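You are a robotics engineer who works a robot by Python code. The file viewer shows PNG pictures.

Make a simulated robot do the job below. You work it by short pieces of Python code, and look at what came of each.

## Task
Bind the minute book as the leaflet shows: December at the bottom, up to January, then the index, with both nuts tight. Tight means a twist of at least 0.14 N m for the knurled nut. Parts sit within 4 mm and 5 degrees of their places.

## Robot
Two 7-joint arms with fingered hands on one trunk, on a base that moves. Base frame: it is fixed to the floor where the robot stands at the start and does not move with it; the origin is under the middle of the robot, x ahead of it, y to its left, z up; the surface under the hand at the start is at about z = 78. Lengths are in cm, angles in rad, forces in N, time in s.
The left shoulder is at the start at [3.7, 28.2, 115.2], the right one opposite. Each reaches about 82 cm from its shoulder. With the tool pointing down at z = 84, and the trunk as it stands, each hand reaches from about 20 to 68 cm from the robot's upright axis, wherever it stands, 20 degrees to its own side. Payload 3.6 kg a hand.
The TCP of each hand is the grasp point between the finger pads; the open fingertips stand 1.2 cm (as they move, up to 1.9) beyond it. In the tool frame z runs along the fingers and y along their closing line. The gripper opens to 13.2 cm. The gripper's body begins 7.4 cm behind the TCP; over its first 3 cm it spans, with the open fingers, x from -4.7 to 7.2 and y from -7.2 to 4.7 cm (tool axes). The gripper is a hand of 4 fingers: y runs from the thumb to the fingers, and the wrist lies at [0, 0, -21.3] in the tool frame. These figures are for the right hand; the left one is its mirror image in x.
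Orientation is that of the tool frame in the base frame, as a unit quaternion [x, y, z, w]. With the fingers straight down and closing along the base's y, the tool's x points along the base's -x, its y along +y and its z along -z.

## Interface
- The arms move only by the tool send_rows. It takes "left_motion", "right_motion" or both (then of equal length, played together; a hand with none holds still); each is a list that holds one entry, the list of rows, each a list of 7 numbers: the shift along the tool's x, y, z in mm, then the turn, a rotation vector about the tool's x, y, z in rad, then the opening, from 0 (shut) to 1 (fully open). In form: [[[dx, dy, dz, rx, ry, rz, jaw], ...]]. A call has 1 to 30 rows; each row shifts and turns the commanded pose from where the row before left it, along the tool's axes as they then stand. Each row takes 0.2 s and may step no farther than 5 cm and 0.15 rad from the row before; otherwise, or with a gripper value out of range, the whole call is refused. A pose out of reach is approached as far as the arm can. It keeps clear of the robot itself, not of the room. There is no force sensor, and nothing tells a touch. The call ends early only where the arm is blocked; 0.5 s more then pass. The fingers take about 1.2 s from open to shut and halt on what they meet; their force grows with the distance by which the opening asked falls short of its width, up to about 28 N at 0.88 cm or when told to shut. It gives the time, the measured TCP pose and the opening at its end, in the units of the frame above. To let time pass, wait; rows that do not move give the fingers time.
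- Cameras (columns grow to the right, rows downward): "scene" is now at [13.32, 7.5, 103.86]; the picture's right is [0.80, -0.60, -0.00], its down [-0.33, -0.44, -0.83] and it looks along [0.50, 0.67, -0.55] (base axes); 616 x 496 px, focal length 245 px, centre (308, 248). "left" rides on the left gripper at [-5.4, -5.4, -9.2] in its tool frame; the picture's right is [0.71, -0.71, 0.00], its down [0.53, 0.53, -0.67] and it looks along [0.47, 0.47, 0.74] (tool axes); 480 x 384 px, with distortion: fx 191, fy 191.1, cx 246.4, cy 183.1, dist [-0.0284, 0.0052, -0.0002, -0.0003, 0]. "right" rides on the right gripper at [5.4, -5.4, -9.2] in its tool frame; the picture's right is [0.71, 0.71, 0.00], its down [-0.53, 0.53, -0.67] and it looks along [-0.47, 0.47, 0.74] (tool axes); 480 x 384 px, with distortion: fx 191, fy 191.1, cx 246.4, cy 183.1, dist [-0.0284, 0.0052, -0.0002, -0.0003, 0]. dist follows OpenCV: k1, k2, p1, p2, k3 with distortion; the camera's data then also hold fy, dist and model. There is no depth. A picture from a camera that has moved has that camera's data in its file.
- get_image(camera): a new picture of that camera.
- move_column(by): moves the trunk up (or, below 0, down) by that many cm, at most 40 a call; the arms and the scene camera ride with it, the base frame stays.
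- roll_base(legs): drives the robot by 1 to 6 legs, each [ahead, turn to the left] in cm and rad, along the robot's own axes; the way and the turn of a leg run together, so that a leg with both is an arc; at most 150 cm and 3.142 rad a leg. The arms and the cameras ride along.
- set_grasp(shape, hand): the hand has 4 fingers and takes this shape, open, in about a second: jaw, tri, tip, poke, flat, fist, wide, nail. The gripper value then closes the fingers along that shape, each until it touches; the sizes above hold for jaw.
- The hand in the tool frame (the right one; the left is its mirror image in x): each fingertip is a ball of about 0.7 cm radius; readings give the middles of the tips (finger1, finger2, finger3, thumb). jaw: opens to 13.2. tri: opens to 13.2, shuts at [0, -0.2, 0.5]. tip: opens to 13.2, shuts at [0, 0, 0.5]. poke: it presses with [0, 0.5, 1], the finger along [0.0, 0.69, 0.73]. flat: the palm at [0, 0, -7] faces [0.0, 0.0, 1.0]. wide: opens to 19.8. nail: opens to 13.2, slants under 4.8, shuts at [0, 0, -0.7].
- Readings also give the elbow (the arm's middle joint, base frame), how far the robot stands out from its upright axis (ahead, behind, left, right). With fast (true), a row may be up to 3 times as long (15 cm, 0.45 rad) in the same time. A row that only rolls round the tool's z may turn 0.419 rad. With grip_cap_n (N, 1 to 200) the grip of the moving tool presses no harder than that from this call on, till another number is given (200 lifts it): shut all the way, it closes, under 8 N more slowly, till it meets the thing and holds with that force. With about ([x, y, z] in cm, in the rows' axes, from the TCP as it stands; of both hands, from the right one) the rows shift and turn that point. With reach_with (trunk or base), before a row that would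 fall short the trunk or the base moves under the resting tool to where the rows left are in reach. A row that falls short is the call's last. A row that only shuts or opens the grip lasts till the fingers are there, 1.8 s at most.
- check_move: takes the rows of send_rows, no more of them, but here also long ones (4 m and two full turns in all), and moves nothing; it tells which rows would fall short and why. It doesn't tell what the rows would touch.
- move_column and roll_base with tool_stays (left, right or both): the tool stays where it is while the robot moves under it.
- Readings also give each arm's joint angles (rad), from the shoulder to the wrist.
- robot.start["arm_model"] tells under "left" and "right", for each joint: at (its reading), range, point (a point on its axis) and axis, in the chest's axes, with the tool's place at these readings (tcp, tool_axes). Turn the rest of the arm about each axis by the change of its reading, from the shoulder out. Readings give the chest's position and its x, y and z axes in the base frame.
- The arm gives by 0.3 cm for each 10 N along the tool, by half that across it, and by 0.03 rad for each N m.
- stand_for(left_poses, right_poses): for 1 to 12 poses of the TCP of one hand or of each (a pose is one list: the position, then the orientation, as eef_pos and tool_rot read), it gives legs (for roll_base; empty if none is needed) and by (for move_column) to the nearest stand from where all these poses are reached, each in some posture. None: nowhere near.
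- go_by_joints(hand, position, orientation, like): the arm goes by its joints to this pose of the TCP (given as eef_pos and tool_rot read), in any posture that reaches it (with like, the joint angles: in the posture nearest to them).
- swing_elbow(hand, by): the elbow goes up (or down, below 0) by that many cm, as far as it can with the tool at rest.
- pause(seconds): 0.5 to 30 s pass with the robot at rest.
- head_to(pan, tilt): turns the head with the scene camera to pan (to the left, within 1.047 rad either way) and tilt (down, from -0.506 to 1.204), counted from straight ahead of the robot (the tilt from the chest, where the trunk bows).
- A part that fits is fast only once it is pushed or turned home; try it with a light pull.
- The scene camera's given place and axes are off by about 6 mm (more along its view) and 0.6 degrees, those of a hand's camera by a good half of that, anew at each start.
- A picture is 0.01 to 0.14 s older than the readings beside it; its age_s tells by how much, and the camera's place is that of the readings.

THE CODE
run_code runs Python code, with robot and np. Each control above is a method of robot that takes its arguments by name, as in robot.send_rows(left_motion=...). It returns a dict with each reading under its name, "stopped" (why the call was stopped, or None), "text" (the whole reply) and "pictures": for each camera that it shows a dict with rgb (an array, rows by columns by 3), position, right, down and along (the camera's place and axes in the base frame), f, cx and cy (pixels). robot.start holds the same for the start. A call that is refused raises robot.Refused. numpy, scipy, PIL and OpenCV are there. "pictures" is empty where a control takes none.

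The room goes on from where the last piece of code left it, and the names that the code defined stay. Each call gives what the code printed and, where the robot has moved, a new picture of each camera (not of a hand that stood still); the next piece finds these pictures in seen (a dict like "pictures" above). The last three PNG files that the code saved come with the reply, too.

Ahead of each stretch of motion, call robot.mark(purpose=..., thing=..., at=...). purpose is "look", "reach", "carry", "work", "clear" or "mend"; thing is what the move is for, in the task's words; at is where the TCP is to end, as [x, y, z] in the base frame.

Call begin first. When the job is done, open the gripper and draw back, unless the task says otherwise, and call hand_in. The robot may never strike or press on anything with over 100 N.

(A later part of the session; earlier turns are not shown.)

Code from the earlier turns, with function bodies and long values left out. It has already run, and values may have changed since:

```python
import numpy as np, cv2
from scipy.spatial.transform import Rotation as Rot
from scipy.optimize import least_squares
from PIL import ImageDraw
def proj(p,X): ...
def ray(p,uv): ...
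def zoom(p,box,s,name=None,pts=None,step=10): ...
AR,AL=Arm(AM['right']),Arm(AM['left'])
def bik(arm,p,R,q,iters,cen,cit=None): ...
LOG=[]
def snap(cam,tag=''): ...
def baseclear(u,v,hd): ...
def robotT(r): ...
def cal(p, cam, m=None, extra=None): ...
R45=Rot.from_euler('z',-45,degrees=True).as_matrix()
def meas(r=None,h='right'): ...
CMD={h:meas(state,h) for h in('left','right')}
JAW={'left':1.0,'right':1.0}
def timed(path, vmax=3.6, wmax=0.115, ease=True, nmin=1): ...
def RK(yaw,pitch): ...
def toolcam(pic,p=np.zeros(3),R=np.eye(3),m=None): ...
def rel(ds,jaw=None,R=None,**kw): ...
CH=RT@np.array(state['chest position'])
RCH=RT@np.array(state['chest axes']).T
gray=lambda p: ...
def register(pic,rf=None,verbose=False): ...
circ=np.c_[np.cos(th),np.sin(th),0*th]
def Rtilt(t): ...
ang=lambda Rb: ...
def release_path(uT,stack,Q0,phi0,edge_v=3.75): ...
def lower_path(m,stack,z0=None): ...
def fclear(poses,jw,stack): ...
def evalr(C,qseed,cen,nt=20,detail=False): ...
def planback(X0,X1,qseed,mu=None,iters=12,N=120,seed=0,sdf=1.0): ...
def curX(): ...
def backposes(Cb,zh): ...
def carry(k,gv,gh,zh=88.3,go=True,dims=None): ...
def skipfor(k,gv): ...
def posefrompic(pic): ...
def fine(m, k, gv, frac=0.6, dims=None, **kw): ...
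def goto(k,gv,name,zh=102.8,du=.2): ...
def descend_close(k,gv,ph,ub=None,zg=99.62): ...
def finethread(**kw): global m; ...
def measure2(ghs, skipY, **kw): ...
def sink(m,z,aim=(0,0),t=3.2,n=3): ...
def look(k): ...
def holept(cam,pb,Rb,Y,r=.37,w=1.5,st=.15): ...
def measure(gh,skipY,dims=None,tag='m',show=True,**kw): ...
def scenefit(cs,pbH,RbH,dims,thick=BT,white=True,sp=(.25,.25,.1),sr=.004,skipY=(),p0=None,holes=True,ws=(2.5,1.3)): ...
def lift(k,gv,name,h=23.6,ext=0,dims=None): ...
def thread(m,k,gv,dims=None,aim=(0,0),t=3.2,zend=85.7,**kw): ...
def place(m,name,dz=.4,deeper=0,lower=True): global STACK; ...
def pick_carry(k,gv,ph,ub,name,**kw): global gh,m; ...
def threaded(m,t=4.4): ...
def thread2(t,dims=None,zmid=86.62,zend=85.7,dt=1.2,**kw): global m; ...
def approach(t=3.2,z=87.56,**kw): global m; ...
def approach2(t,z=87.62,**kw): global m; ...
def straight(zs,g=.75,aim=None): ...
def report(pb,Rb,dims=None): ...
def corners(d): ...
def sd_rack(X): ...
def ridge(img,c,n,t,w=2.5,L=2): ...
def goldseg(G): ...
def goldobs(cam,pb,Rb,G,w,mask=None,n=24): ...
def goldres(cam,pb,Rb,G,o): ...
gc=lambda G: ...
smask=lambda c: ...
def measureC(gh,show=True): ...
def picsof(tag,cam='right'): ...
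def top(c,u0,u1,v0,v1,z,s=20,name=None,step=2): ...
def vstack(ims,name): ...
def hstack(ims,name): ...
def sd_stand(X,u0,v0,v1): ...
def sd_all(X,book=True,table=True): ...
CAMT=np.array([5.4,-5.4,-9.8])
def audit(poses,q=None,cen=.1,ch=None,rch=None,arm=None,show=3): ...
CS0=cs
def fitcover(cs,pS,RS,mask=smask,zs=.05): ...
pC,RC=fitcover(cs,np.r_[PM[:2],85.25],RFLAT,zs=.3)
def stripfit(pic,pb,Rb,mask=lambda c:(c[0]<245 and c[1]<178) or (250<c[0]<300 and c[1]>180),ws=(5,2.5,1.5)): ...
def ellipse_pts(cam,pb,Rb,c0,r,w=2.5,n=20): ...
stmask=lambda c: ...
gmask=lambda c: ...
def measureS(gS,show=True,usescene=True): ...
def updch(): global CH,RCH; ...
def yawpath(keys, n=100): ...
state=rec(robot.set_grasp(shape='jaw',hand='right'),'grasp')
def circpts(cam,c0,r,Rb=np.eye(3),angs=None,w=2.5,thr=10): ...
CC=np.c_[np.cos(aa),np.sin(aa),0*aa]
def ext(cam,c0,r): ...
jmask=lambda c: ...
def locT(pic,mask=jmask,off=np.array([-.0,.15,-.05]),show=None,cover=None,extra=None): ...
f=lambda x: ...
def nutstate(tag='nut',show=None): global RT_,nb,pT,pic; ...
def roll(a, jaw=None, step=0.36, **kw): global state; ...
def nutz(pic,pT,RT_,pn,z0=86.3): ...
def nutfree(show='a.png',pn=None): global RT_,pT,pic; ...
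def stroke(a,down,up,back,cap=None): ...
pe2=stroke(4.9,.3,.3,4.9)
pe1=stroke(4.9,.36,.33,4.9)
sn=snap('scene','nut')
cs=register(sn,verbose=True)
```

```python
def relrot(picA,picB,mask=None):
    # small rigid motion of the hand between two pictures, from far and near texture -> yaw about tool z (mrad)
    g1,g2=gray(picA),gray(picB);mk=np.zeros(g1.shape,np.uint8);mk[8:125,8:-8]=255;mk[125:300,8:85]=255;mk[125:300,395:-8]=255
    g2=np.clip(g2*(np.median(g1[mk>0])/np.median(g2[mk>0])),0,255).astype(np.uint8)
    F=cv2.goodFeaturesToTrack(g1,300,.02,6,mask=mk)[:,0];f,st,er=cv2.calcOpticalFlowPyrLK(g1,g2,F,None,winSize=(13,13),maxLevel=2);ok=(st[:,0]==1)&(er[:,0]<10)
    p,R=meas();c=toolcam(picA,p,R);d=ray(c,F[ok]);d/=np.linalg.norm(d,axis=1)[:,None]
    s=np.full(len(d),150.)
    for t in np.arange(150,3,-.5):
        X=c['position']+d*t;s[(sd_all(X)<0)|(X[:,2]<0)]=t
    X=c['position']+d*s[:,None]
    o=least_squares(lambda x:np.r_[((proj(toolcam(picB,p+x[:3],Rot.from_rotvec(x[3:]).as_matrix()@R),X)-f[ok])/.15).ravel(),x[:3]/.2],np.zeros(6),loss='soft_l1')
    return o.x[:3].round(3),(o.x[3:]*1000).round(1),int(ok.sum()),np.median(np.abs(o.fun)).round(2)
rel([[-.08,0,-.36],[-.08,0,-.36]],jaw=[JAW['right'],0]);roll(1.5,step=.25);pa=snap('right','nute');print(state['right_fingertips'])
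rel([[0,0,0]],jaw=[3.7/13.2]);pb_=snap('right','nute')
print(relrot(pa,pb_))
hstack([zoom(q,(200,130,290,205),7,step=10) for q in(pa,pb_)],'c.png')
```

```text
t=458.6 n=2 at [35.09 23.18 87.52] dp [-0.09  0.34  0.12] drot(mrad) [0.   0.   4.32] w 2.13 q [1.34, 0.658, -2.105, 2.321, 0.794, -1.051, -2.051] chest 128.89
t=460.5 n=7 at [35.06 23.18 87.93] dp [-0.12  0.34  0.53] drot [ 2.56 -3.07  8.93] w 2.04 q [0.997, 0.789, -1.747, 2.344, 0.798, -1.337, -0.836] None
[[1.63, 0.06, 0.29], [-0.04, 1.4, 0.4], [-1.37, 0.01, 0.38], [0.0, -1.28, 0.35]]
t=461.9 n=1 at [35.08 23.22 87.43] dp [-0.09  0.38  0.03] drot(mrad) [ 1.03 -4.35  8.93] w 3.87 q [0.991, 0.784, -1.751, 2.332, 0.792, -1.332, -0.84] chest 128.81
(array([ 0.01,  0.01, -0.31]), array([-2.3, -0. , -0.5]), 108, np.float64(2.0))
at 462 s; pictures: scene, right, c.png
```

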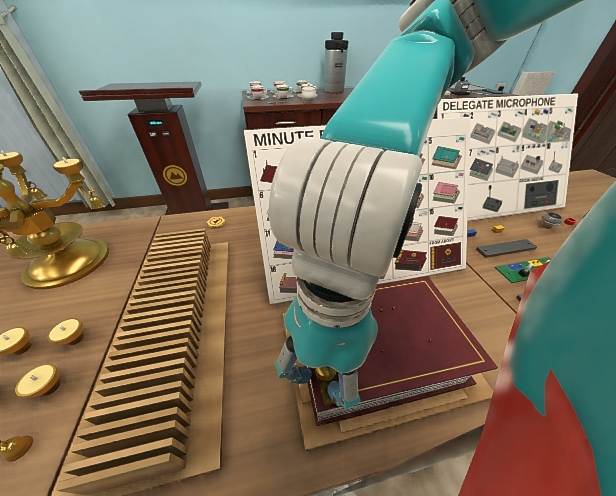

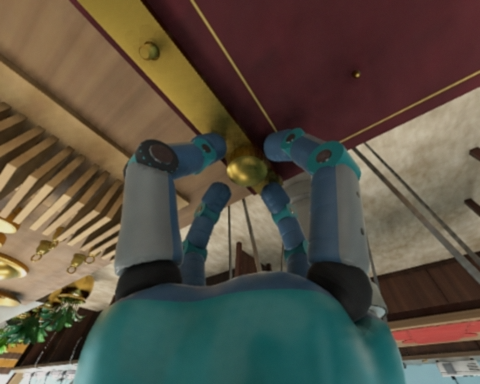

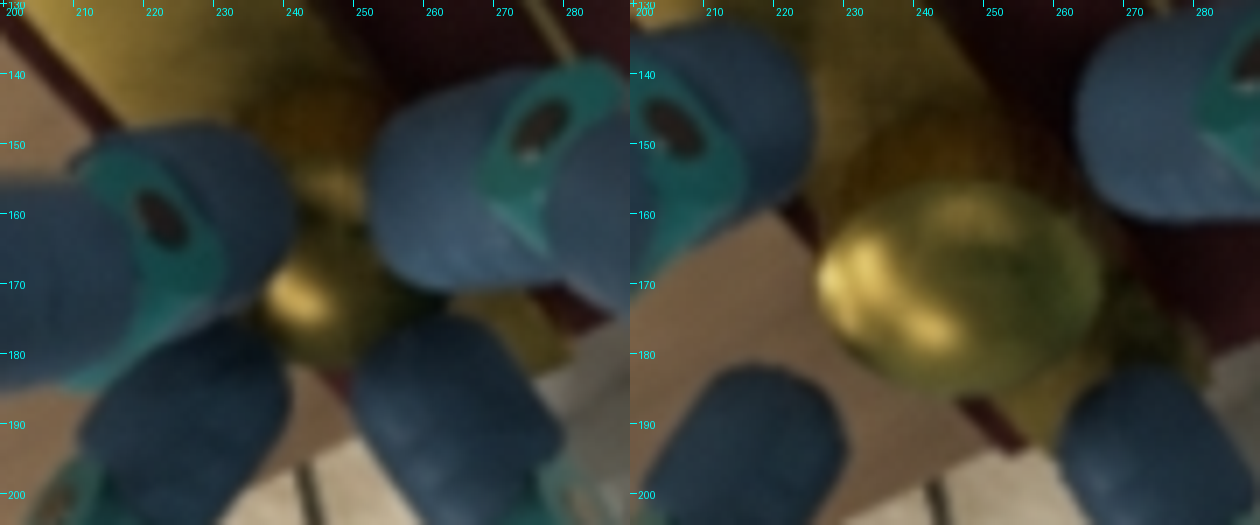

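```python
rel([[-.03,-.03,-.22],[-.03,-.03,-.22]],jaw=[JAW['right'],0],grip_cap_n=28);print(state['right_fingertips']);p1=snap('right','nute')
roll(.7,step=.16);pa=snap('right','nute');print(state['right_fingertips'])
rel([[0,0,0]],jaw=[3.9/13.2]);pb_=snap('right','nute')
print(relrot(pa,pb_))
hstack([zoom(q,(205,130,285,205),5.5,step=10) for q in(p1,pa,pb_)],'c.png')
```

```text
t=464.2 n=2 at [35.06 23.07 87.18] dp [-0.09  0.26  0.  ] drot(mrad) [ 1.28 -1.54  7.2 ] w 2.27 q [0.984, 0.782, -1.756, 2.327, 0.782, -1.328, -0.838] chest 128.8
[[1.58, 0.01, 0.41], [-0.06, 1.6, 0.41], [-1.47, -0.02, 0.36], [-0.04, -1.56, 0.46]]
t=465.6 n=5 at [34.93 23.44 87.18] dp [-0.22  0.63  0.  ] drot [ 2.56 -1.2  17.26] w 2.28 q [0.824, 0.792, -1.587, 2.323, 0.766, -1.442, -0.269] None
[[1.95, -0.01, 0.47], [0.05, 1.22, 0.23], [-1.19, 0.02, 0.32], [0.01, -1.77, 0.46]]
t=467.3 n=1 at [34.94 23.09 87.14] dp [-0.21  0.28 -0.04] drot(mrad) [1.88 0.68 7.27] w 4.0 q [0.819, 0.799, -1.587, 2.327, 0.763, -1.442, -0.262] chest 128.75
(array([ 0.07, -0.33, -0.01]), array([-2.7,  0.5, -7.9]), 84, np.float64(1.71))
at 467 s; pictures: scene, right, c.png
```

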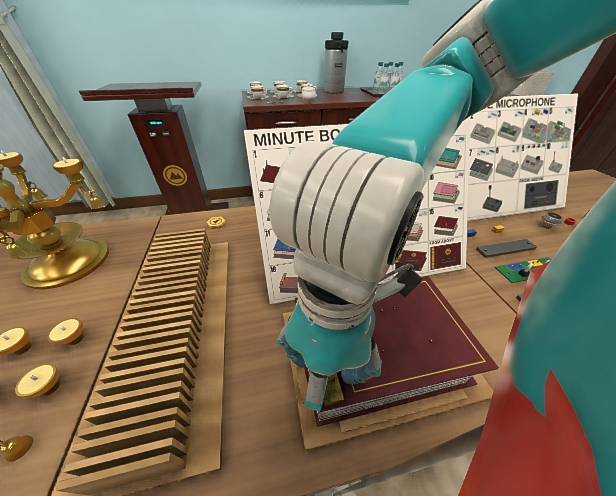

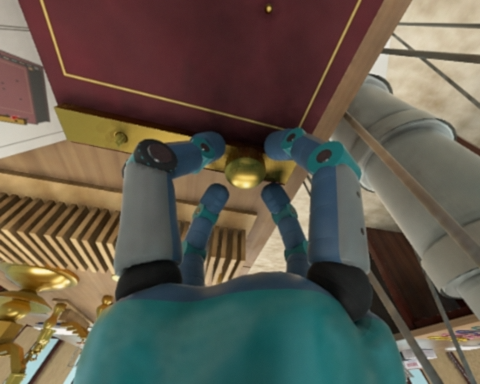

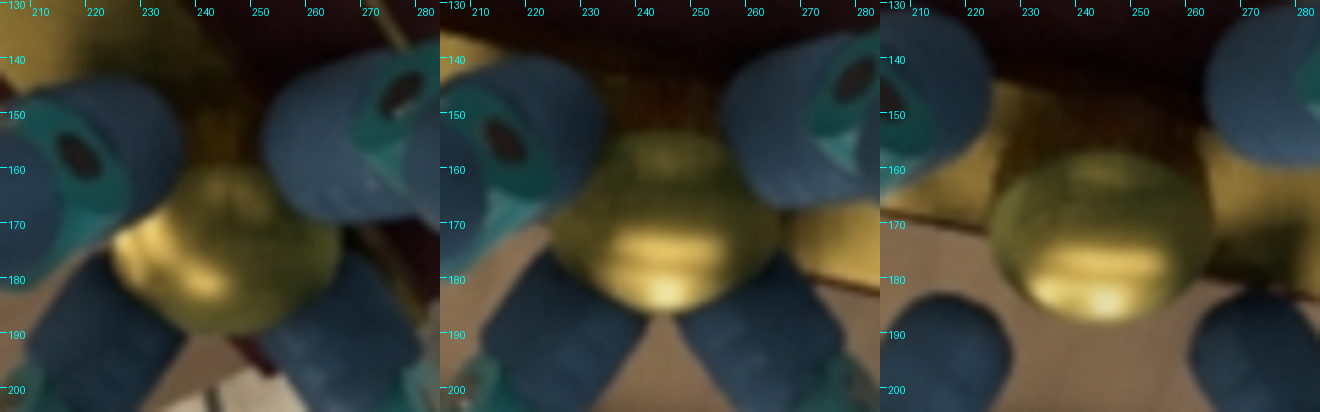

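```python
updch();print(CH)
def stand(u,v,hd,z): return np.array([u-.12,v+.14,z]),Rot.from_euler('z',hd,degrees=True).as_matrix()
def armclear(Pw):
    f=np.linspace(0,1,9)[None,:,None];ua=Pw[:,1:2]+(Pw[:,3:4]-Pw[:,1:2])*f;fa=Pw[:,3:4]+(Pw[:,5:6]-Pw[:,3:4])*f
    return np.minimum(sd_all(ua).min(1)-6,(sd_all(fa)-np.array([5.5,5,4.6,4.3,4.3,4.3,4.3,4.6,5])).min(1))
def manifold(p,R,ch,rch,N=300,seed=0):
    rng=np.random.default_rng(seed);q0=np.array([.8,.7,-1.1,1.2,1,-1.3,0])+rng.standard_normal((N,7))*[.6,.4,.8,.3,.6,.3,1]
    q0=np.clip(q0,AR.lim[:,0],AR.lim[:,1])
    q,e,Ps=bik(AR,np.tile((p-ch)@rch,(N,1)),np.tile(rch.T@R,(N,1,1)),q0,25,np.zeros(N));ok=(e<.05)&(np.abs(q[:,4])<2.6)&(q[:,5]<0)
    Pw=Ps[ok]@rch.T+ch;return q[ok],Pw,armclear(Pw)
for st in[(8.1,26.3,50,128.7),(8.1,26.3,58,128.7),(8.1,26.3,58,120),(8.1,26.3,65,120),(10.3,21,52,128.7),(10.3,21,60,128.7),(10.3,21,60,122)]:
    ch,rch=stand(*st);out=[]
    for nm,p in(('nut',[81.8,-2.8,79.6]),('plate',[80.6,9.6,78.4]),('seal',[80.3,40.1,78.4])):
        q,Pw,cl=manifold(np.array(p),RK(45,0),ch,rch)
        if len(q)==0:out.append(nm+' none');continue
        i=cl.argmax();g=cl>2;out.append(f"{nm} q4 {q[i,3]:.2f} best {cl[i]:.1f} elbow {Pw[i,3].round(0)} ok-v {np.round([Pw[g,3,1].min(),Pw[g,3,1].max()]) if g.any() else None}")
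    print(st,'base',baseclear(*st[:3]).round(1),' | '.join(out))
```

```text
[  7.98  26.48 128.75]
(8.1, 26.3, 50, 128.7) base 5.8 nut q4 0.57 best 1.9 elbow [ 59.   1. 119.] ok-v None | plate q4 0.83 best 2.7 elbow [ 62.   6. 121.] ok-v [4. 6.] | seal none
(8.1, 26.3, 58, 128.7) base 5.8 nut q4 0.70 best 2.9 elbow [ 61.   1. 120.] ok-v [-1.  1.] | plate q4 0.97 best 3.7 elbow [ 64.   8. 123.] ok-v [2. 8.] | seal none
(8.1, 26.3, 58, 120) base 5.8 nut q4 1.06 best 3.4 elbow [ 61.  -1. 121.] ok-v [-4. -1.] | plate q4 1.26 best 3.8 elbow [ 64.   6. 123.] ok-v [0. 6.] | seal q4 0.82 best 2.4 elbow [ 63.  25. 118.] ok-v [24. 25.]
(8.1, 26.3, 65, 120) base 5.3 nut q4 1.06 best 3.4 elbow [ 61.   0. 121.] ok-v [-3.  0.] | plate q4 1.32 best 4.1 elbow [ 65.   8. 124.] ok-v [1. 8.] | seal q4 1.04 best 4.3 elbow [ 65.  26. 120.] ok-v [21. 26.]
(10.3, 21, 52, 128.7) base 8.4 nut q4 0.95 best 4.8 elbow [ 64.  -3. 123.] ok-v [-9. -3.] | plate q4 1.03 best 4.2 elbow [ 65.   4. 123.] ok-v [-3.  4.] | seal none
(10.3, 21, 60, 128.7) base 6.2 nut q4 1.03 best 5.3 elbow [ 65.  -2. 124.] ok-v [-9. -2.] | plate q4 1.16 best 5.1 elbow [ 67.   6. 125.] ok-v [-3.  6.] | seal none
(10.3, 21, 60, 122) base 6.2 nut q4 1.25 best 5.3 elbow [ 65.  -3. 124.] ok-v [-10.  -3.] | plate q4 1.37 best 5.1 elbow [ 67.   5. 125.] ok-v [-5.  5.] | seal q4 0.73 best 2.4 elbow [ 64.  24. 117.] ok-v [23. 24.]
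at 467 s; pictures: none, as the robot has not moved
```

```python
pl=snap('left','body');c=cal(pl,'left',m=np.zeros(6));print(c['position'],c['along'])
zoom(pl,(0,0,480,384),2.5,'a.png',step=40,pts=proj(c,np.vstack([np.r_[8.1,26.3,z]+circ*15 for z in(79,)])))
cands=[(t,r) for t,r in LOG if 'right' in r.get('pictures',{})]
best_=[]
for i,(t,r) in enumerate(cands):
    c=cal(r['pictures']['right'],'right');d=np.array([12,22,100.])-c['position'];d/=np.linalg.norm(d);best_.append((float(d@c['along']),float(d@c['down']),i,t))
best_.sort(reverse=True);print(best_[:6])
```

```text
[ 19.22  75.87 130.41] [-0.65  0.14 -0.74]
[(0.6216321013919386, -0.26621111529987285, 8, 'c1'), (0.5524094869062139, -0.473059472546309, 9, 'c2'), (0.55005126522929, 0.8310083277617556, 153, 'nut0'), (0.5323736656031948, 0.6141307348386376, 156, 'nut3'), (0.524152180417207, 0.7030483948080168, 176, 'nute'), (0.5215874480497525, -0.5749521639596356, 62, 'm')]
at 467 s; pictures: a.png
```

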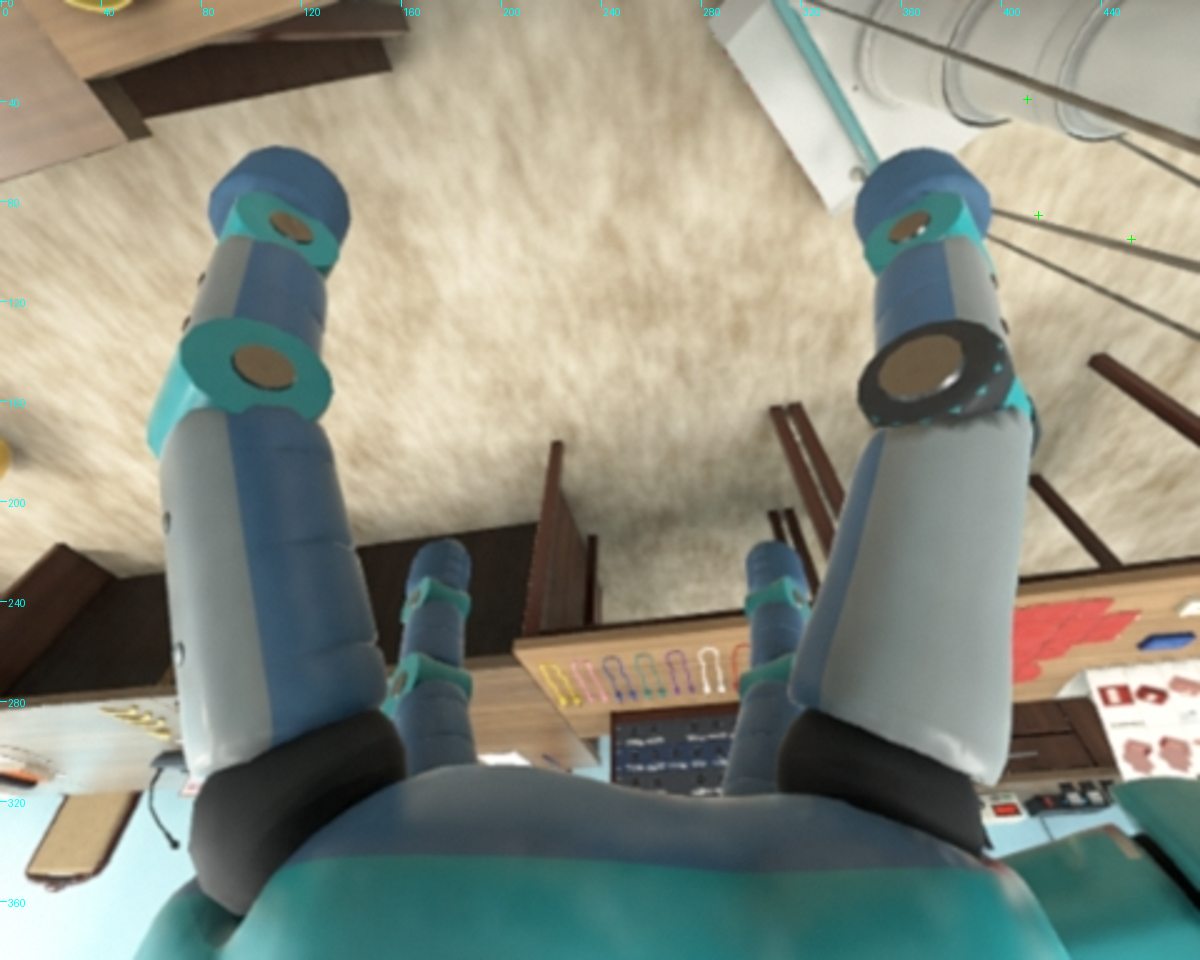

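```python
ims=[]
for i in(8,153,176):
    r=cands[i][1];c=cal(r['pictures']['right'],'right');ax=robotT(r);print(r['chest position'],ax,c['position'])
    P=np.vstack([np.c_[ax[0]+15*CC[::10,0],ax[1]+15*CC[::10,1],np.full(19,z)] for z in(79,95)]+[[[ax[0],ax[1],z] for z in range(40,121,10)]]);P=P[((P-c['position'])@c['along'])>3]
    ims.append(zoom(c,(0,0,480,384),2.2,pts=proj(c,P),step=40))
ims[0].save('a.png');ims[1].save('b.png');ims[2].save('c.png')
```

```text
Traceback (most recent call last):
  File "code168", line 4, in <module>
    r=cands[i][1];c=cal(r['pictures']['right'],'right');ax=robotT(r);print(r['chest position'],ax,c['position'])
                                                           ~~~~~~^^^
  File "code23", line 9, in robotT
    x,y,h=r['robot x, y, heading'];p=T([x,y,0]);return np.array([p[0],p[1],h-TH])
          ~^^^^^^^^^^^^^^^^^^^^^^^
KeyError: 'robot x, y, heading'
at 467 s; pictures: none, as the robot has not moved
```

```python
ims=[]
for i in(8,153,176):
    r=cands[i][1];c=cal(r['pictures']['right'],'right');ax=robotT(state);print(c['position'])
    P=np.vstack([np.c_[ax[0]+15*CC[::10,0],ax[1]+15*CC[::10,1],np.full(19,z)] for z in(79,95)]+[[[ax[0],ax[1],z] for z in range(40,121,10)]]);P=P[((P-c['position'])@c['along'])>3]
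    ims.append(zoom(c,(0,0,480,384),2.2,pts=proj(c,P),step=40))
ims[0].save('a.png');ims[2].save('c.png')
```

```text
[ 52.3   46.22 135.98]
[ 41.71 -13.18  93.11]
[41.43 18.61 97.63]
at 467 s; pictures: a.png, c.png
```

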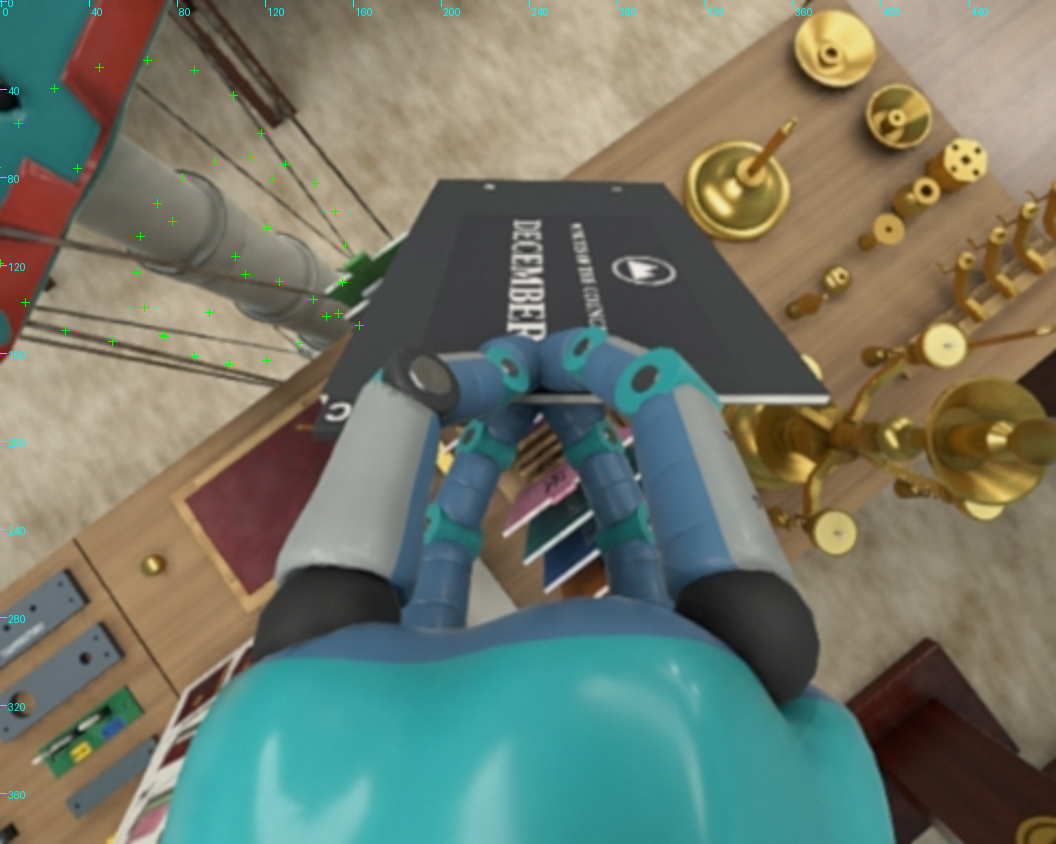

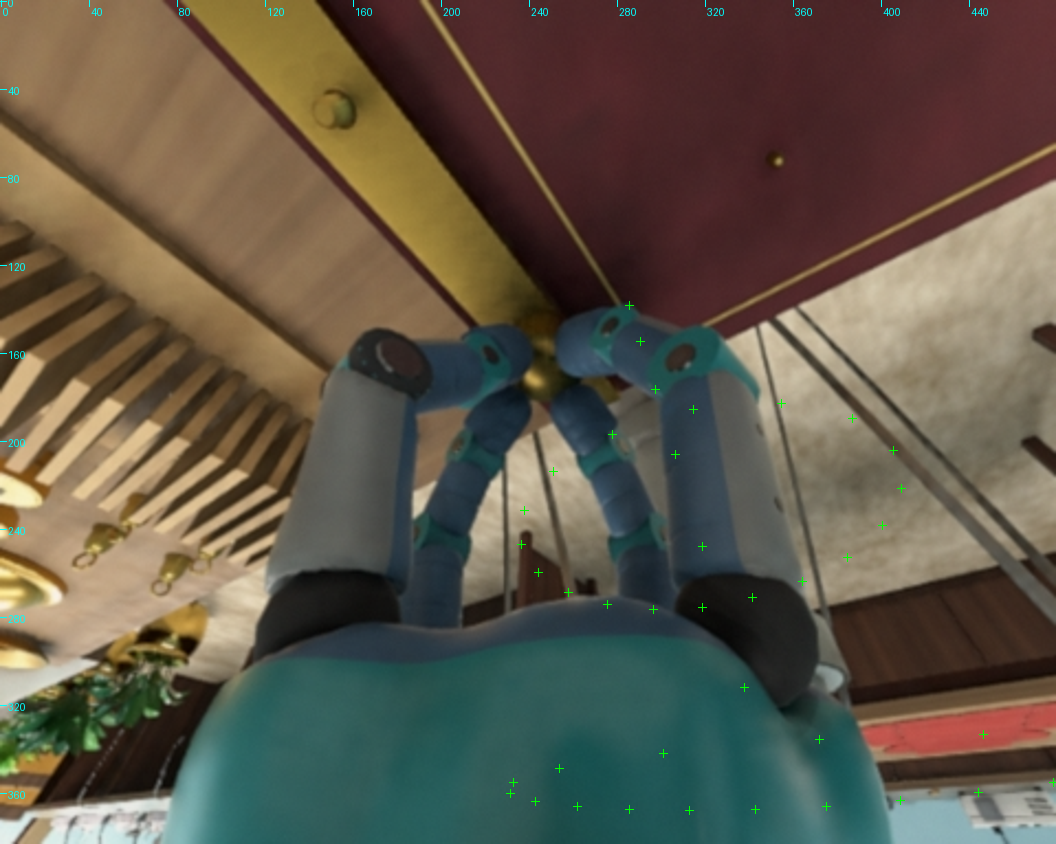

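```python
sel=[c for c in [picsof('m')[-1],picsof('nut3')[-1],cal(cands[176][1]['pictures']['right'],'right'),picsof('nut')[2],picsof('strip4')[-1],picsof('nute')[-1]]]
ims=[]
for c in sel:
    print(c['position']);im=top(c,-15,35,0,52,77,8,step=10);d=ImageDraw.Draw(im)
    for r_ in(15,18.4):d.ellipse([(52-26.3-r_)*8,(35-8.1-r_)*8,(52-26.3+r_)*8,(35-8.1+r_)*8],outline='red')
    ims.append(im)
hstack(ims[:3],'a.png');hstack(ims[3:],'b.png')
```

```text
[38.77 -4.42 96.53]
[40.06 29.3  99.58]
[41.43 18.61 97.63]
[32.82 15.51 97.24]
[33.24 17.63 99.24]
[36.91 15.43 96.75]
at 467 s; pictures: a.png, b.png
```

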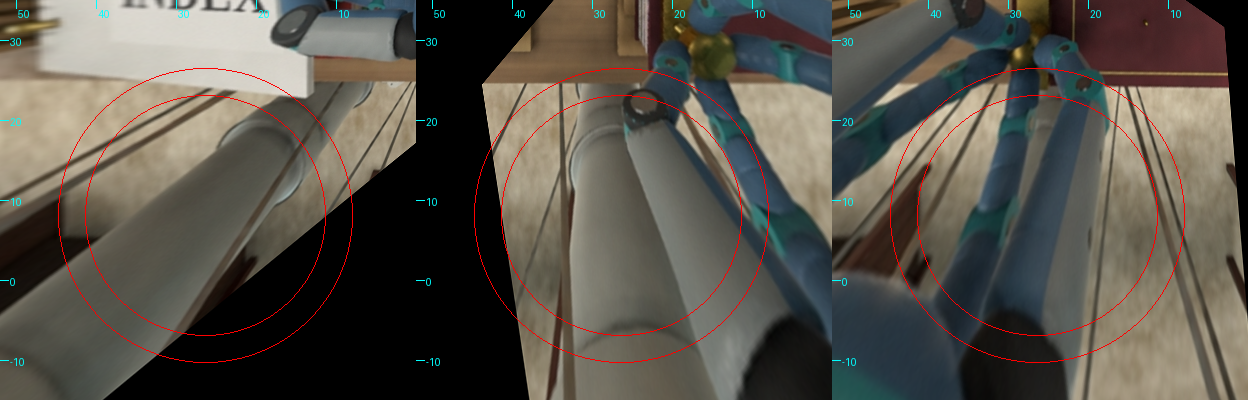

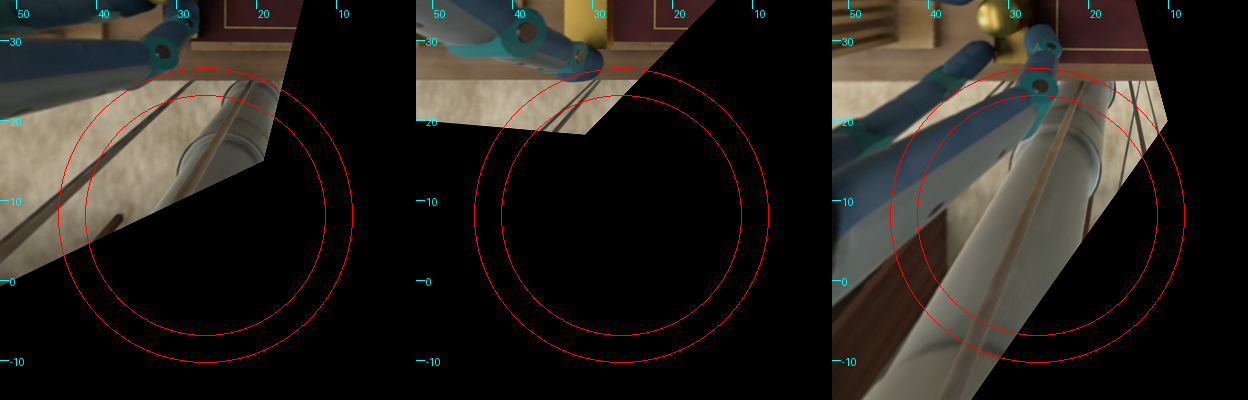

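```python
def yawof(R):
    Rn=R@R45.T;return np.degrees(np.arctan2(Rn[1,0],Rn[0,0]))-90
def simarm(poses,q,ch,rch,cen=.02,show=0):
    q=np.array(q,float)[None];o=[]
    for i,(p,R) in enumerate(poses):
        q,e,Ps=bik(AR,((p-ch)@rch)[None],(rch.T@R)[None],q,3,np.array([cen]));Pw=Ps@rch.T+ch
        H=np.array([CAMT,[0,0,-11],[0,0,-16],[0,0,-4]])@R.T+p;hc=(sd_all(H,book=False,table=False)-[3,4.7,4.7,5.5]).min()
        mg=np.minimum(q-AR.lim[:,0],AR.lim[:,1]-q).min();o.append((q[0].copy(),e[0],armclear(Pw)[0],hc,Pw[0,3],mg))
        if show and(i%show==0 or i==len(poses)-1):print(i,p.round(1),'yaw %.0f'%yawof(R),q[0],'err %.1f arm %.1f hand %.1f marg %.2f'%(e[0],o[-1][2],hc,mg),'elbow',Pw[0,3].round(0))
    return o
y0=yawof(CMD['right'][1]);print(y0)
p0=CMD['right'][0];p1=np.array([40,22.5,93.5])
o=simarm(timed(yawpath([(p0,y0),(p0+[0,0,3],y0),(p1,y0)])),state['right_joint angles'],CH,RCH,show=2);q1=o[-1][0]
dh=31.5;ch2,rch2=stand(8.1,26.3,33.2+dh,128.7);D=Rot.from_euler('z',dh,degrees=True).as_matrix();p2=D@(p1-[8.1,26.3,0])+[8.1,26.3,0];print(p2)
for ye in(150,200,240):
    print('--- end yaw',ye);ya=y0+dh
    path=yawpath([(p2,ya),([50,39,104],ya+(ye-ya)*.15),([63,32,110],ya+(ye-ya)*.4),([76,14,110],ya+(ye-ya)*.72),([81.5,-.5,104],ya+(ye-ya)*.95),([81.8,-2.8,97],ye)])
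    o=simarm(timed(path,4,.13),q1,ch2,rch2,show=4)
    ch3=ch2-[0,0,8];o=simarm([(np.array([81.8,-2.8,z]),RK(ye,0)) for z in np.linspace(89,79.6,6)],o[-1][0],ch3,rch2,show=5)
```

```text
-256.05071492878113
0 [35.1 22.8 88.7] yaw -256 [ 0.84  0.82 -1.57  2.37  0.79 -1.46 -0.24] err 0.0 arm 9.8 hand 10.9 marg 0.14 elbow [ 54.   1. 115.]
2 [38.5 22.6 93.1] yaw -256 [ 0.93  0.95 -1.48  2.43  0.96 -1.45 -0.31] err 0.0 arm 12.0 hand 13.6 marg 0.08 elbow [ 55.  -0. 119.]
3 [40.  22.5 93.5] yaw -256 [ 0.95  0.99 -1.46  2.42  1.   -1.42 -0.36] err 0.0 arm 12.7 hand 13.4 marg 0.10 elbow [ 56.  -1. 121.]
[37.28 39.73 93.5 ]
--- end yaw 150
0 [38.  39.7 94.2] yaw -222 [ 0.96  1.02 -1.46  2.43  1.02 -1.41 -0.41] err 0.0 arm 10.6 hand 8.2 marg 0.08 elbow [ 63.  27. 121.]
4 [ 44.7  39.5 100.2] yaw -195 [ 1.12  1.33 -1.43  2.48  1.28 -1.3  -1.12] err 0.0 arm 18.9 hand 11.7 marg 0.04 elbow [ 66.  22. 130.]
8 [ 50.5  38.9 104.3] yaw -166 [ 1.2   1.56 -1.41  2.43  1.48 -1.26 -1.91] err 0.0 arm 21.6 hand 9.8 marg 0.09 elbow [ 66.  16. 135.]
12 [ 55.1  37.4 107. ] yaw -136 [ 1.22  1.73 -1.39  2.37  1.6  -1.25 -2.66] err 0.0 arm 22.0 hand 8.3 marg 0.15 elbow [ 65.  12. 137.]
16 [ 59.   35.1 109. ] yaw -107 [ 1.22  1.87 -1.37  2.31  1.7  -1.26 -3.  ] err 11.3 arm 21.9 hand 6.7 marg 0.00 elbow [ 63.   8. 139.]
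20 [ 62.6  32.3 110. ] yaw -78 [ 1.21  1.98 -1.4   2.25  1.75 -1.24 -3.  ] err 32.4 arm 21.6 hand 4.5 marg 0.00 elbow [ 62.   5. 140.]
24 [ 66.2  28.9 110. ] yaw -48 [ 1.24  2.07 -1.48  2.18  1.77 -1.22 -3.  ] err 53.4 arm 21.1 hand 3.3 marg 0.00 elbow [ 60.   3. 141.]
28 [ 69.7  24.6 110. ] yaw -19 [ 1.32  2.15 -1.62  2.11  1.79 -1.22 -3.  ] err 74.8 arm 21.2 hand 4.0 marg 0.00 elbow [ 59.   0. 141.]
32 [ 72.8  19.8 110. ] yaw 10 [ 1.47  2.23 -1.79  2.02  1.78 -1.25 -3.  ] err 96.1 arm 21.6 hand 5.4 marg 0.00 elbow [ 57.  -2. 140.]
36 [ 75.6  14.9 110. ] yaw 40 [ 1.32  2.31 -1.78  1.85  1.87 -1.2  -0.65] err 0.0 arm 22.7 hand 7.1 marg 0.25 elbow [ 55.  -3. 141.]
40 [ 77.9  10.  109.5] yaw 69 [ 1.36  2.34 -1.88  1.71  1.9  -1.2  -1.35] err 0.0 arm 23.1 hand 8.4 marg 0.22 elbow [ 54.  -4. 140.]
44 [ 79.9   4.8 107.7] yaw -262 [ 1.43  2.34 -2.03  1.54  1.95 -1.16 -2.05] err 0.0 arm 22.5 hand 9.1 marg 0.22 elbow [ 55.  -4. 139.]
48 [ 81.4  -0.  104.5] yaw -232 [ 1.55  2.32 -2.26  1.36  2.01 -1.1  -2.75] err 0.0 arm 20.5 hand 9.3 marg 0.25 elbow [ 55.  -4. 138.]
52 [81.8 -2.8 97. ] yaw -210 [ 2.05  2.37 -2.57  1.14  1.91 -1.08 -3.  ] err 14.6 arm 17.2 hand 7.7 marg 0.00 elbow [ 56.  -4. 132.]
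0 [81.8 -2.8 89. ] yaw -210 [ 2.12  2.43 -2.57  1.14  1.78 -1.14 -3.  ] err 11.4 arm 8.5 hand 6.6 marg 0.00 elbow [ 56.  -5. 122.]
5 [81.8 -2.8 79.6] yaw -210 [ 2.58  2.57 -2.57  0.9   1.37 -1.23 -3.  ] err 22.2 arm 3.9 hand 6.5 marg 0.00 elbow [ 57.  -2. 115.]
--- end yaw 200
0 [37.9 39.7 94.1] yaw -222 [ 0.96  1.01 -1.46  2.43  1.02 -1.41 -0.41] err 0.0 arm 10.5 hand 8.1 marg 0.08 elbow [ 63.  27. 121.]
4 [44.  39.5 99.6] yaw -195 [ 1.11  1.3  -1.44  2.48  1.25 -1.3  -1.09] err 0.0 arm 18.3 hand 12.0 marg 0.04 elbow [ 66.  22. 129.]
8 [ 49.4  39.1 103.6] yaw -165 [ 1.2   1.52 -1.43  2.44  1.44 -1.25 -1.87] err 0.0 arm 21.4 hand 10.4 marg 0.07 elbow [ 66.  17. 134.]
12 [ 53.7  38.  106.2] yaw -135 [ 1.23  1.68 -1.41  2.38  1.57 -1.25 -2.61] err 0.0 arm 22.0 hand 8.0 marg 0.13 elbow [ 65.  13. 137.]
16 [ 57.4  36.1 108.3] yaw -105 [ 1.23  1.81 -1.39  2.34  1.66 -1.25 -3.  ] err 9.6 arm 21.9 hand 7.9 marg 0.00 elbow [ 64.   9. 138.]
20 [ 60.7  33.8 109.7] yaw -76 [ 1.21  1.92 -1.38  2.29  1.72 -1.25 -3.  ] err 30.5 arm 21.8 hand 5.6 marg 0.00 elbow [ 62.   6. 139.]
24 [ 64.   31.2 110. ] yaw -46 [ 1.22  2.01 -1.43  2.23  1.76 -1.24 -3.  ] err 51.0 arm 21.4 hand 3.9 marg 0.00 elbow [ 61.   4. 140.]
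28 [ 67.1  27.8 110. ] yaw -16 [ 1.26  2.09 -1.52  2.17  1.77 -1.22 -3.  ] err 71.9 arm 21.1 hand 3.4 marg 0.00 elbow [ 60.   2. 141.]
32 [ 70.2  23.8 110. ] yaw 14 [ 1.36  2.16 -1.66  2.1   1.78 -1.23 -3.  ] err 92.8 arm 21.3 hand 4.2 marg 0.00 elbow [ 58.   0. 140.]
36 [ 73.   19.5 110. ] yaw 44 [ 1.24  2.26 -1.66  1.96  1.86 -1.17 -0.54] err 0.0 arm 22.0 hand 5.5 marg 0.31 elbow [ 56.  -2. 142.]
40 [ 75.4  15.1 110. ] yaw 73 [ 1.26  2.31 -1.74  1.85  1.9  -1.18 -1.23] err 0.0 arm 22.7 hand 7.0 marg 0.26 elbow [ 55.  -3. 142.]
44 [ 77.5  10.8 109.7] yaw -257 [ 1.31  2.33 -1.83  1.73  1.92 -1.18 -1.92] err 0.0 arm 23.1 hand 8.2 marg 0.23 elbow [ 55.  -4. 141.]
48 [ 79.4   6.1 108.3] yaw -227 [ 1.37  2.34 -1.97  1.59  1.95 -1.16 -2.61] err 0.0 arm 22.7 hand 8.9 marg 0.23 elbow [ 55.  -4. 140.]
52 [ 81.    1.6 105.9] yaw -197 [ 1.57  2.35 -2.19  1.42  1.93 -1.16 -3.  ] err 8.3 arm 21.4 hand 9.3 marg 0.00 elbow [ 55.  -5. 138.]
56 [ 81.7  -2.  100.3] yaw -168 [ 2.03  2.46 -2.47  1.24  1.7  -1.24 -3.  ] err 27.1 arm 16.6 hand 8.5 marg 0.00 elbow [ 54.  -6. 131.]
58 [81.8 -2.8 97. ] yaw -160 [ 2.19  2.5  -2.57  1.15  1.63 -1.23 -3.  ] err 33.0 arm 13.9 hand 7.7 marg 0.00 elbow [ 55.  -6. 128.]
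0 [81.8 -2.8 89. ] yaw -160 [ 2.22  2.51 -2.57  1.13  1.62 -1.24 -3.  ] err 33.3 arm 6.1 hand 7.7 marg 0.00 elbow [ 55.  -5. 120.]
5 [81.8 -2.8 79.6] yaw -160 [ 2.7   2.57 -2.57  0.67  1.47 -1.32 -3.  ] err 52.1 arm 3.2 hand 6.5 marg 0.00 elbow [ 58.  -0. 115.]
--- end yaw 240
0 [37.8 39.7 94. ] yaw -222 [ 0.96  1.01 -1.46  2.43  1.02 -1.41 -0.41] err 0.0 arm 10.4 hand 8.0 marg 0.08 elbow [ 63.  28. 121.]
4 [43.4 39.5 99.1] yaw -195 [ 1.11  1.28 -1.45  2.48  1.23 -1.31 -1.06] err 0.0 arm 17.7 hand 12.3 marg 0.04 elbow [ 66.  23. 129.]
8 [ 48.4  39.2 103. ] yaw -165 [ 1.2   1.49 -1.44  2.45  1.41 -1.26 -1.81] err 0.0 arm 21.1 hand 10.9 marg 0.06 elbow [ 66.  18. 134.]
12 [ 52.6  38.4 105.5] yaw -136 [ 1.23  1.64 -1.42  2.4   1.54 -1.25 -2.53] err 0.0 arm 22.0 hand 8.6 marg 0.11 elbow [ 65.  14. 136.]
16 [ 56.   36.9 107.6] yaw -106 [ 1.24  1.77 -1.41  2.35  1.63 -1.25 -3.  ] err 6.8 arm 22.0 hand 8.4 marg 0.00 elbow [ 64.  11. 138.]
20 [ 59.2  34.9 109.1] yaw -77 [ 1.22  1.87 -1.38  2.31  1.7  -1.26 -3.  ] err 27.2 arm 21.9 hand 6.6 marg 0.00 elbow [ 63.   8. 139.]
24 [ 62.1  32.7 109.9] yaw -48 [ 1.22  1.96 -1.4   2.26  1.74 -1.25 -3.  ] err 47.3 arm 21.7 hand 4.8 marg 0.00 elbow [ 62.   5. 140.]
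28 [ 65.   30.2 110. ] yaw -18 [ 1.23  2.03 -1.46  2.21  1.76 -1.23 -3.  ] err 67.2 arm 21.3 hand 3.5 marg 0.00 elbow [ 61.   4. 140.]
32 [ 67.9  26.9 110. ] yaw 11 [ 1.29  2.1  -1.56  2.16  1.78 -1.22 -3.  ] err 87.5 arm 21.1 hand 3.5 marg 0.00 elbow [ 60.   2. 141.]
36 [ 70.6  23.2 110. ] yaw 41 [ 1.21  2.2  -1.57  2.05  1.83 -1.18 -0.33] err 0.0 arm 21.5 hand 4.3 marg 0.36 elbow [ 57.  -0. 142.]
40 [ 73.1  19.3 110. ] yaw 70 [ 1.22  2.26 -1.65  1.96  1.87 -1.17 -1.02] err 0.0 arm 22.0 hand 5.6 marg 0.31 elbow [ 56.  -2. 142.]
44 [ 75.3  15.3 110. ] yaw -260 [ 1.25  2.3  -1.73  1.86  1.9  -1.17 -1.69] err 0.0 arm 22.6 hand 6.9 marg 0.26 elbow [ 55.  -3. 142.]
48 [ 77.2  11.4 109.8] yaw -231 [ 1.29  2.33 -1.81  1.75  1.92 -1.18 -2.35] err 0.0 arm 23.1 hand 8.1 marg 0.23 elbow [ 55.  -4. 141.]
52 [ 79.    7.2 108.7] yaw -201 [ 1.35  2.34 -1.93  1.63  1.94 -1.16 -3.  ] err 0.6 arm 22.9 hand 8.8 marg 0.00 elbow [ 54.  -4. 140.]
56 [ 80.5   3.1 106.8] yaw -172 [ 1.72  2.41 -2.17  1.47  1.79 -1.28 -3.  ] err 19.2 arm 21.7 hand 9.2 marg 0.00 elbow [ 54.  -6. 136.]
60 [ 81.5  -0.6 103.9] yaw -142 [ 1.98  2.48 -2.31  1.33  1.65 -1.35 -3.  ] err 38.2 arm 18.9 hand 9.2 marg 0.00 elbow [ 54.  -6. 132.]
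64 [81.8 -2.8 97. ] yaw -120 [ 2.19  2.52 -2.53  1.17  1.59 -1.27 -3.  ] err 53.6 arm 13.9 hand 7.7 marg 0.00 elbow [ 54.  -6. 128.]
0 [81.8 -2.8 89. ] yaw -120 [ 2.21  2.52 -2.55  1.15  1.58 -1.26 -3.  ] err 53.3 arm 5.9 hand 7.7 marg 0.00 elbow [ 54.  -6. 120.]
5 [81.8 -2.8 79.6] yaw -120 [ 2.79  2.54 -2.57  0.51  1.53 -1.39 -3.  ] err 76.8 arm 3.5 hand 6.5 marg 0.00 elbow [ 59.   1. 115.]
at 467 s; pictures: none, as the robot has not moved
```

```python
def yawof(R,near=100):
    Rn=R@R45.T;y=np.degrees(np.arctan2(Rn[1,0],Rn[0,0]))-90;return (y-near+180)%360-180+near
y0=yawof(CMD['right'][1])
for dh,zt in((31.5,120.7),(26,120.7),(31.5,126)):
  ch2,rch2=stand(8.1,26.3,33.2+dh,128.7);D=Rot.from_euler('z',dh,degrees=True).as_matrix();p2=D@(p1-[8.1,26.3,0])+[8.1,26.3,0]
  for ye in(60,100,135,170):
    ya=y0+dh
    path=yawpath([(p2,ya),([50,39,103],ya+(ye-ya)*.15),([63,33,110],ya+(ye-ya)*.4),([76,14,110],ya+(ye-ya)*.72),([81.5,-.5,104],ya+(ye-ya)*.95),([81.8,-2.8,97],ye)])
    o=simarm(timed(path,4,.13),q1,ch2,rch2);mm=min(a[5] for a in o);print('--- dh',dh,zt,'end yaw',ye,'path min marg %.2f arm %.1f hand %.1f'%(mm,min(a[2] for a in o),min(a[3] for a in o)))
    ch3=ch2-[0,0,128.7-zt];o=simarm([(np.array([81.8,-2.8,z]),RK(ye,0)) for z in np.linspace(97-128.7+zt,79.6,8)],o[-1][0],ch3,rch2,show=7)
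```

```text
--- dh 31.5 120.7 end yaw 60 path min marg 0.03 arm 10.7 hand 3.4
0 [81.8 -2.8 89. ] yaw 60 [ 1.06  1.97 -2.44  1.22  2.83 -0.73 -2.06] err 0.0 arm 9.2 hand 3.6 marg 0.03 elbow [ 61.   3. 130.]
7 [81.8 -2.8 79.6] yaw 60 [ 0.12  1.7  -1.61  1.05  2.86 -0.66 -2.15] err 6.9 arm 4.4 hand 3.6 marg 0.00 elbow [ 63.   4. 122.]
--- dh 31.5 120.7 end yaw 100 path min marg 0.05 arm 10.7 hand 3.0
0 [81.8 -2.8 89. ] yaw 100 [ 1.13  1.98 -2.51  1.21  2.81 -0.74 -2.75] err 0.0 arm 9.2 hand 2.7 marg 0.05 elbow [ 61.   3. 130.]
7 [81.8 -2.8 79.6] yaw 100 [ 0.12  1.7  -1.61  1.05  2.86 -0.66 -2.85] err 6.9 arm 4.4 hand 2.7 marg 0.00 elbow [ 63.   4. 122.]
--- dh 31.5 120.7 end yaw 135 path min marg 0.00 arm 10.7 hand 3.4
0 [81.8 -2.8 89. ] yaw 135 [ 1.29  1.98 -2.57  1.19  2.79 -0.77 -3.  ] err 13.9 arm 10.9 hand 4.8 marg 0.00 elbow [ 61.   3. 130.]
7 [81.8 -2.8 79.6] yaw 135 [-0.11  1.7  -1.31  1.06  2.86 -0.65 -3.  ] err 11.0 arm 4.1 hand 4.8 marg 0.00 elbow [ 63.   2. 122.]
--- dh 31.5 120.7 end yaw 170 path min marg 0.00 arm 10.7 hand 3.4
0 [81.8 -2.8 89. ] yaw 170 [ 2.2   2.47 -2.57  1.11  1.7  -1.22 -3.  ] err 20.3 arm 7.3 hand 7.7 marg 0.00 elbow [ 55.  -5. 121.]
7 [81.8 -2.8 79.6] yaw 170 [ 2.61  2.57 -2.57  0.82  1.42 -1.25 -3.  ] err 33.7 arm 3.7 hand 6.5 marg 0.00 elbow [ 57.  -2. 115.]
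--- dh 26 120.7 end yaw 60 path min marg 0.09 arm 10.6 hand 3.4
0 [81.8 -2.8 89. ] yaw 60 [ 0.81  1.92 -2.    1.23  2.6  -0.77 -1.86] err 0.0 arm 9.2 hand 3.6 marg 0.27 elbow [ 60.  -1. 129.]
7 [81.8 -2.8 79.6] yaw 60 [ 0.55  1.66 -1.95  1.04  2.86 -0.66 -2.04] err 1.4 arm 4.0 hand 3.6 marg 0.00 elbow [ 62.   2. 122.]
--- dh 26 120.7 end yaw 100 path min marg 0.09 arm 10.7 hand 3.0
0 [81.8 -2.8 89. ] yaw 100 [ 0.84  1.92 -2.03  1.23  2.59 -0.77 -2.56] err 0.0 arm 9.2 hand 2.7 marg 0.27 elbow [ 60.  -1. 129.]
7 [81.8 -2.8 79.6] yaw 100 [ 0.56  1.65 -1.96  1.04  2.86 -0.66 -2.74] err 1.6 arm 4.1 hand 2.7 marg 0.00 elbow [ 62.   2. 122.]
--- dh 26 120.7 end yaw 135 path min marg 0.00 arm 10.7 hand 3.4
0 [81.8 -2.8 89. ] yaw 135 [ 0.87  1.92 -2.06  1.23  2.59 -0.77 -3.  ] err 5.1 arm 9.2 hand 4.8 marg 0.00 elbow [ 60.  -1. 129.]
7 [81.8 -2.8 79.6] yaw 135 [ 0.27  1.67 -1.54  1.04  2.68 -0.69 -3.  ] err 6.8 arm 3.6 hand 4.8 marg 0.00 elbow [ 62.   0. 121.]
--- dh 26 120.7 end yaw 170 path min marg 0.00 arm 10.7 hand 3.4
0 [81.8 -2.8 89. ] yaw 170 [ 1.19  1.92 -2.38  1.22  2.59 -0.77 -3.  ] err 23.8 arm 9.2 hand 7.7 marg 0.00 elbow [ 60.  -0. 129.]
7 [81.8 -2.8 79.6] yaw 170 [ 0.24  1.68 -1.5   1.05  2.66 -0.69 -3.  ] err 25.0 arm 3.8 hand 6.5 marg 0.00 elbow [ 62.   0. 122.]
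--- dh 31.5 126 end yaw 60 path min marg 0.03 arm 10.7 hand 3.4
0 [81.8 -2.8 94.3] yaw 60 [ 1.06  1.97 -2.44  1.22  2.83 -0.73 -2.06] err 0.0 arm 11.8 hand 4.3 marg 0.03 elbow [ 61.   3. 135.]
7 [81.8 -2.8 79.6] yaw 60 [-0.01  1.52 -1.41  0.86  2.86 -0.67 -2.09] err 1.5 arm 4.0 hand 3.6 marg 0.00 elbow [ 63.   3. 122.]
--- dh 31.5 126 end yaw 100 path min marg 0.05 arm 10.7 hand 3.0
0 [81.8 -2.8 94.3] yaw 100 [ 1.13  1.98 -2.51  1.21  2.81 -0.74 -2.75] err 0.0 arm 11.8 hand 2.7 marg 0.05 elbow [ 61.   3. 135.]
7 [81.8 -2.8 79.6] yaw 100 [-0.01  1.52 -1.4   0.86  2.86 -0.67 -2.79] err 1.4 arm 4.0 hand 2.7 marg 0.00 elbow [ 63.   3. 122.]
--- dh 31.5 126 end yaw 135 path min marg 0.00 arm 10.7 hand 3.4
0 [81.8 -2.8 94.3] yaw 135 [ 1.29  1.98 -2.57  1.19  2.79 -0.77 -3.  ] err 13.9 arm 13.8 hand 5.8 marg 0.00 elbow [ 61.   3. 135.]
7 [81.8 -2.8 79.6] yaw 135 [-0.21  1.49 -1.04  0.86  2.61 -0.71 -3.  ] err 8.0 arm 3.5 hand 4.8 marg 0.00 elbow [ 61.   1. 121.]
--- dh 31.5 126 end yaw 170 path min marg 0.00 arm 10.7 hand 3.4
0 [81.8 -2.8 94.3] yaw 170 [ 2.2   2.47 -2.57  1.11  1.7  -1.22 -3.  ] err 20.3 arm 12.3 hand 7.7 marg 0.00 elbow [ 55.  -5. 126.]
7 [81.8 -2.8 79.6] yaw 170 [ 2.84  2.57 -2.57  0.53  1.35 -1.22 -3.  ] err 44.2 arm 8.0 hand 6.5 marg 0.00 elbow [ 59.   2. 119.]
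at 467 s; pictures: none, as the robot has not moved
```

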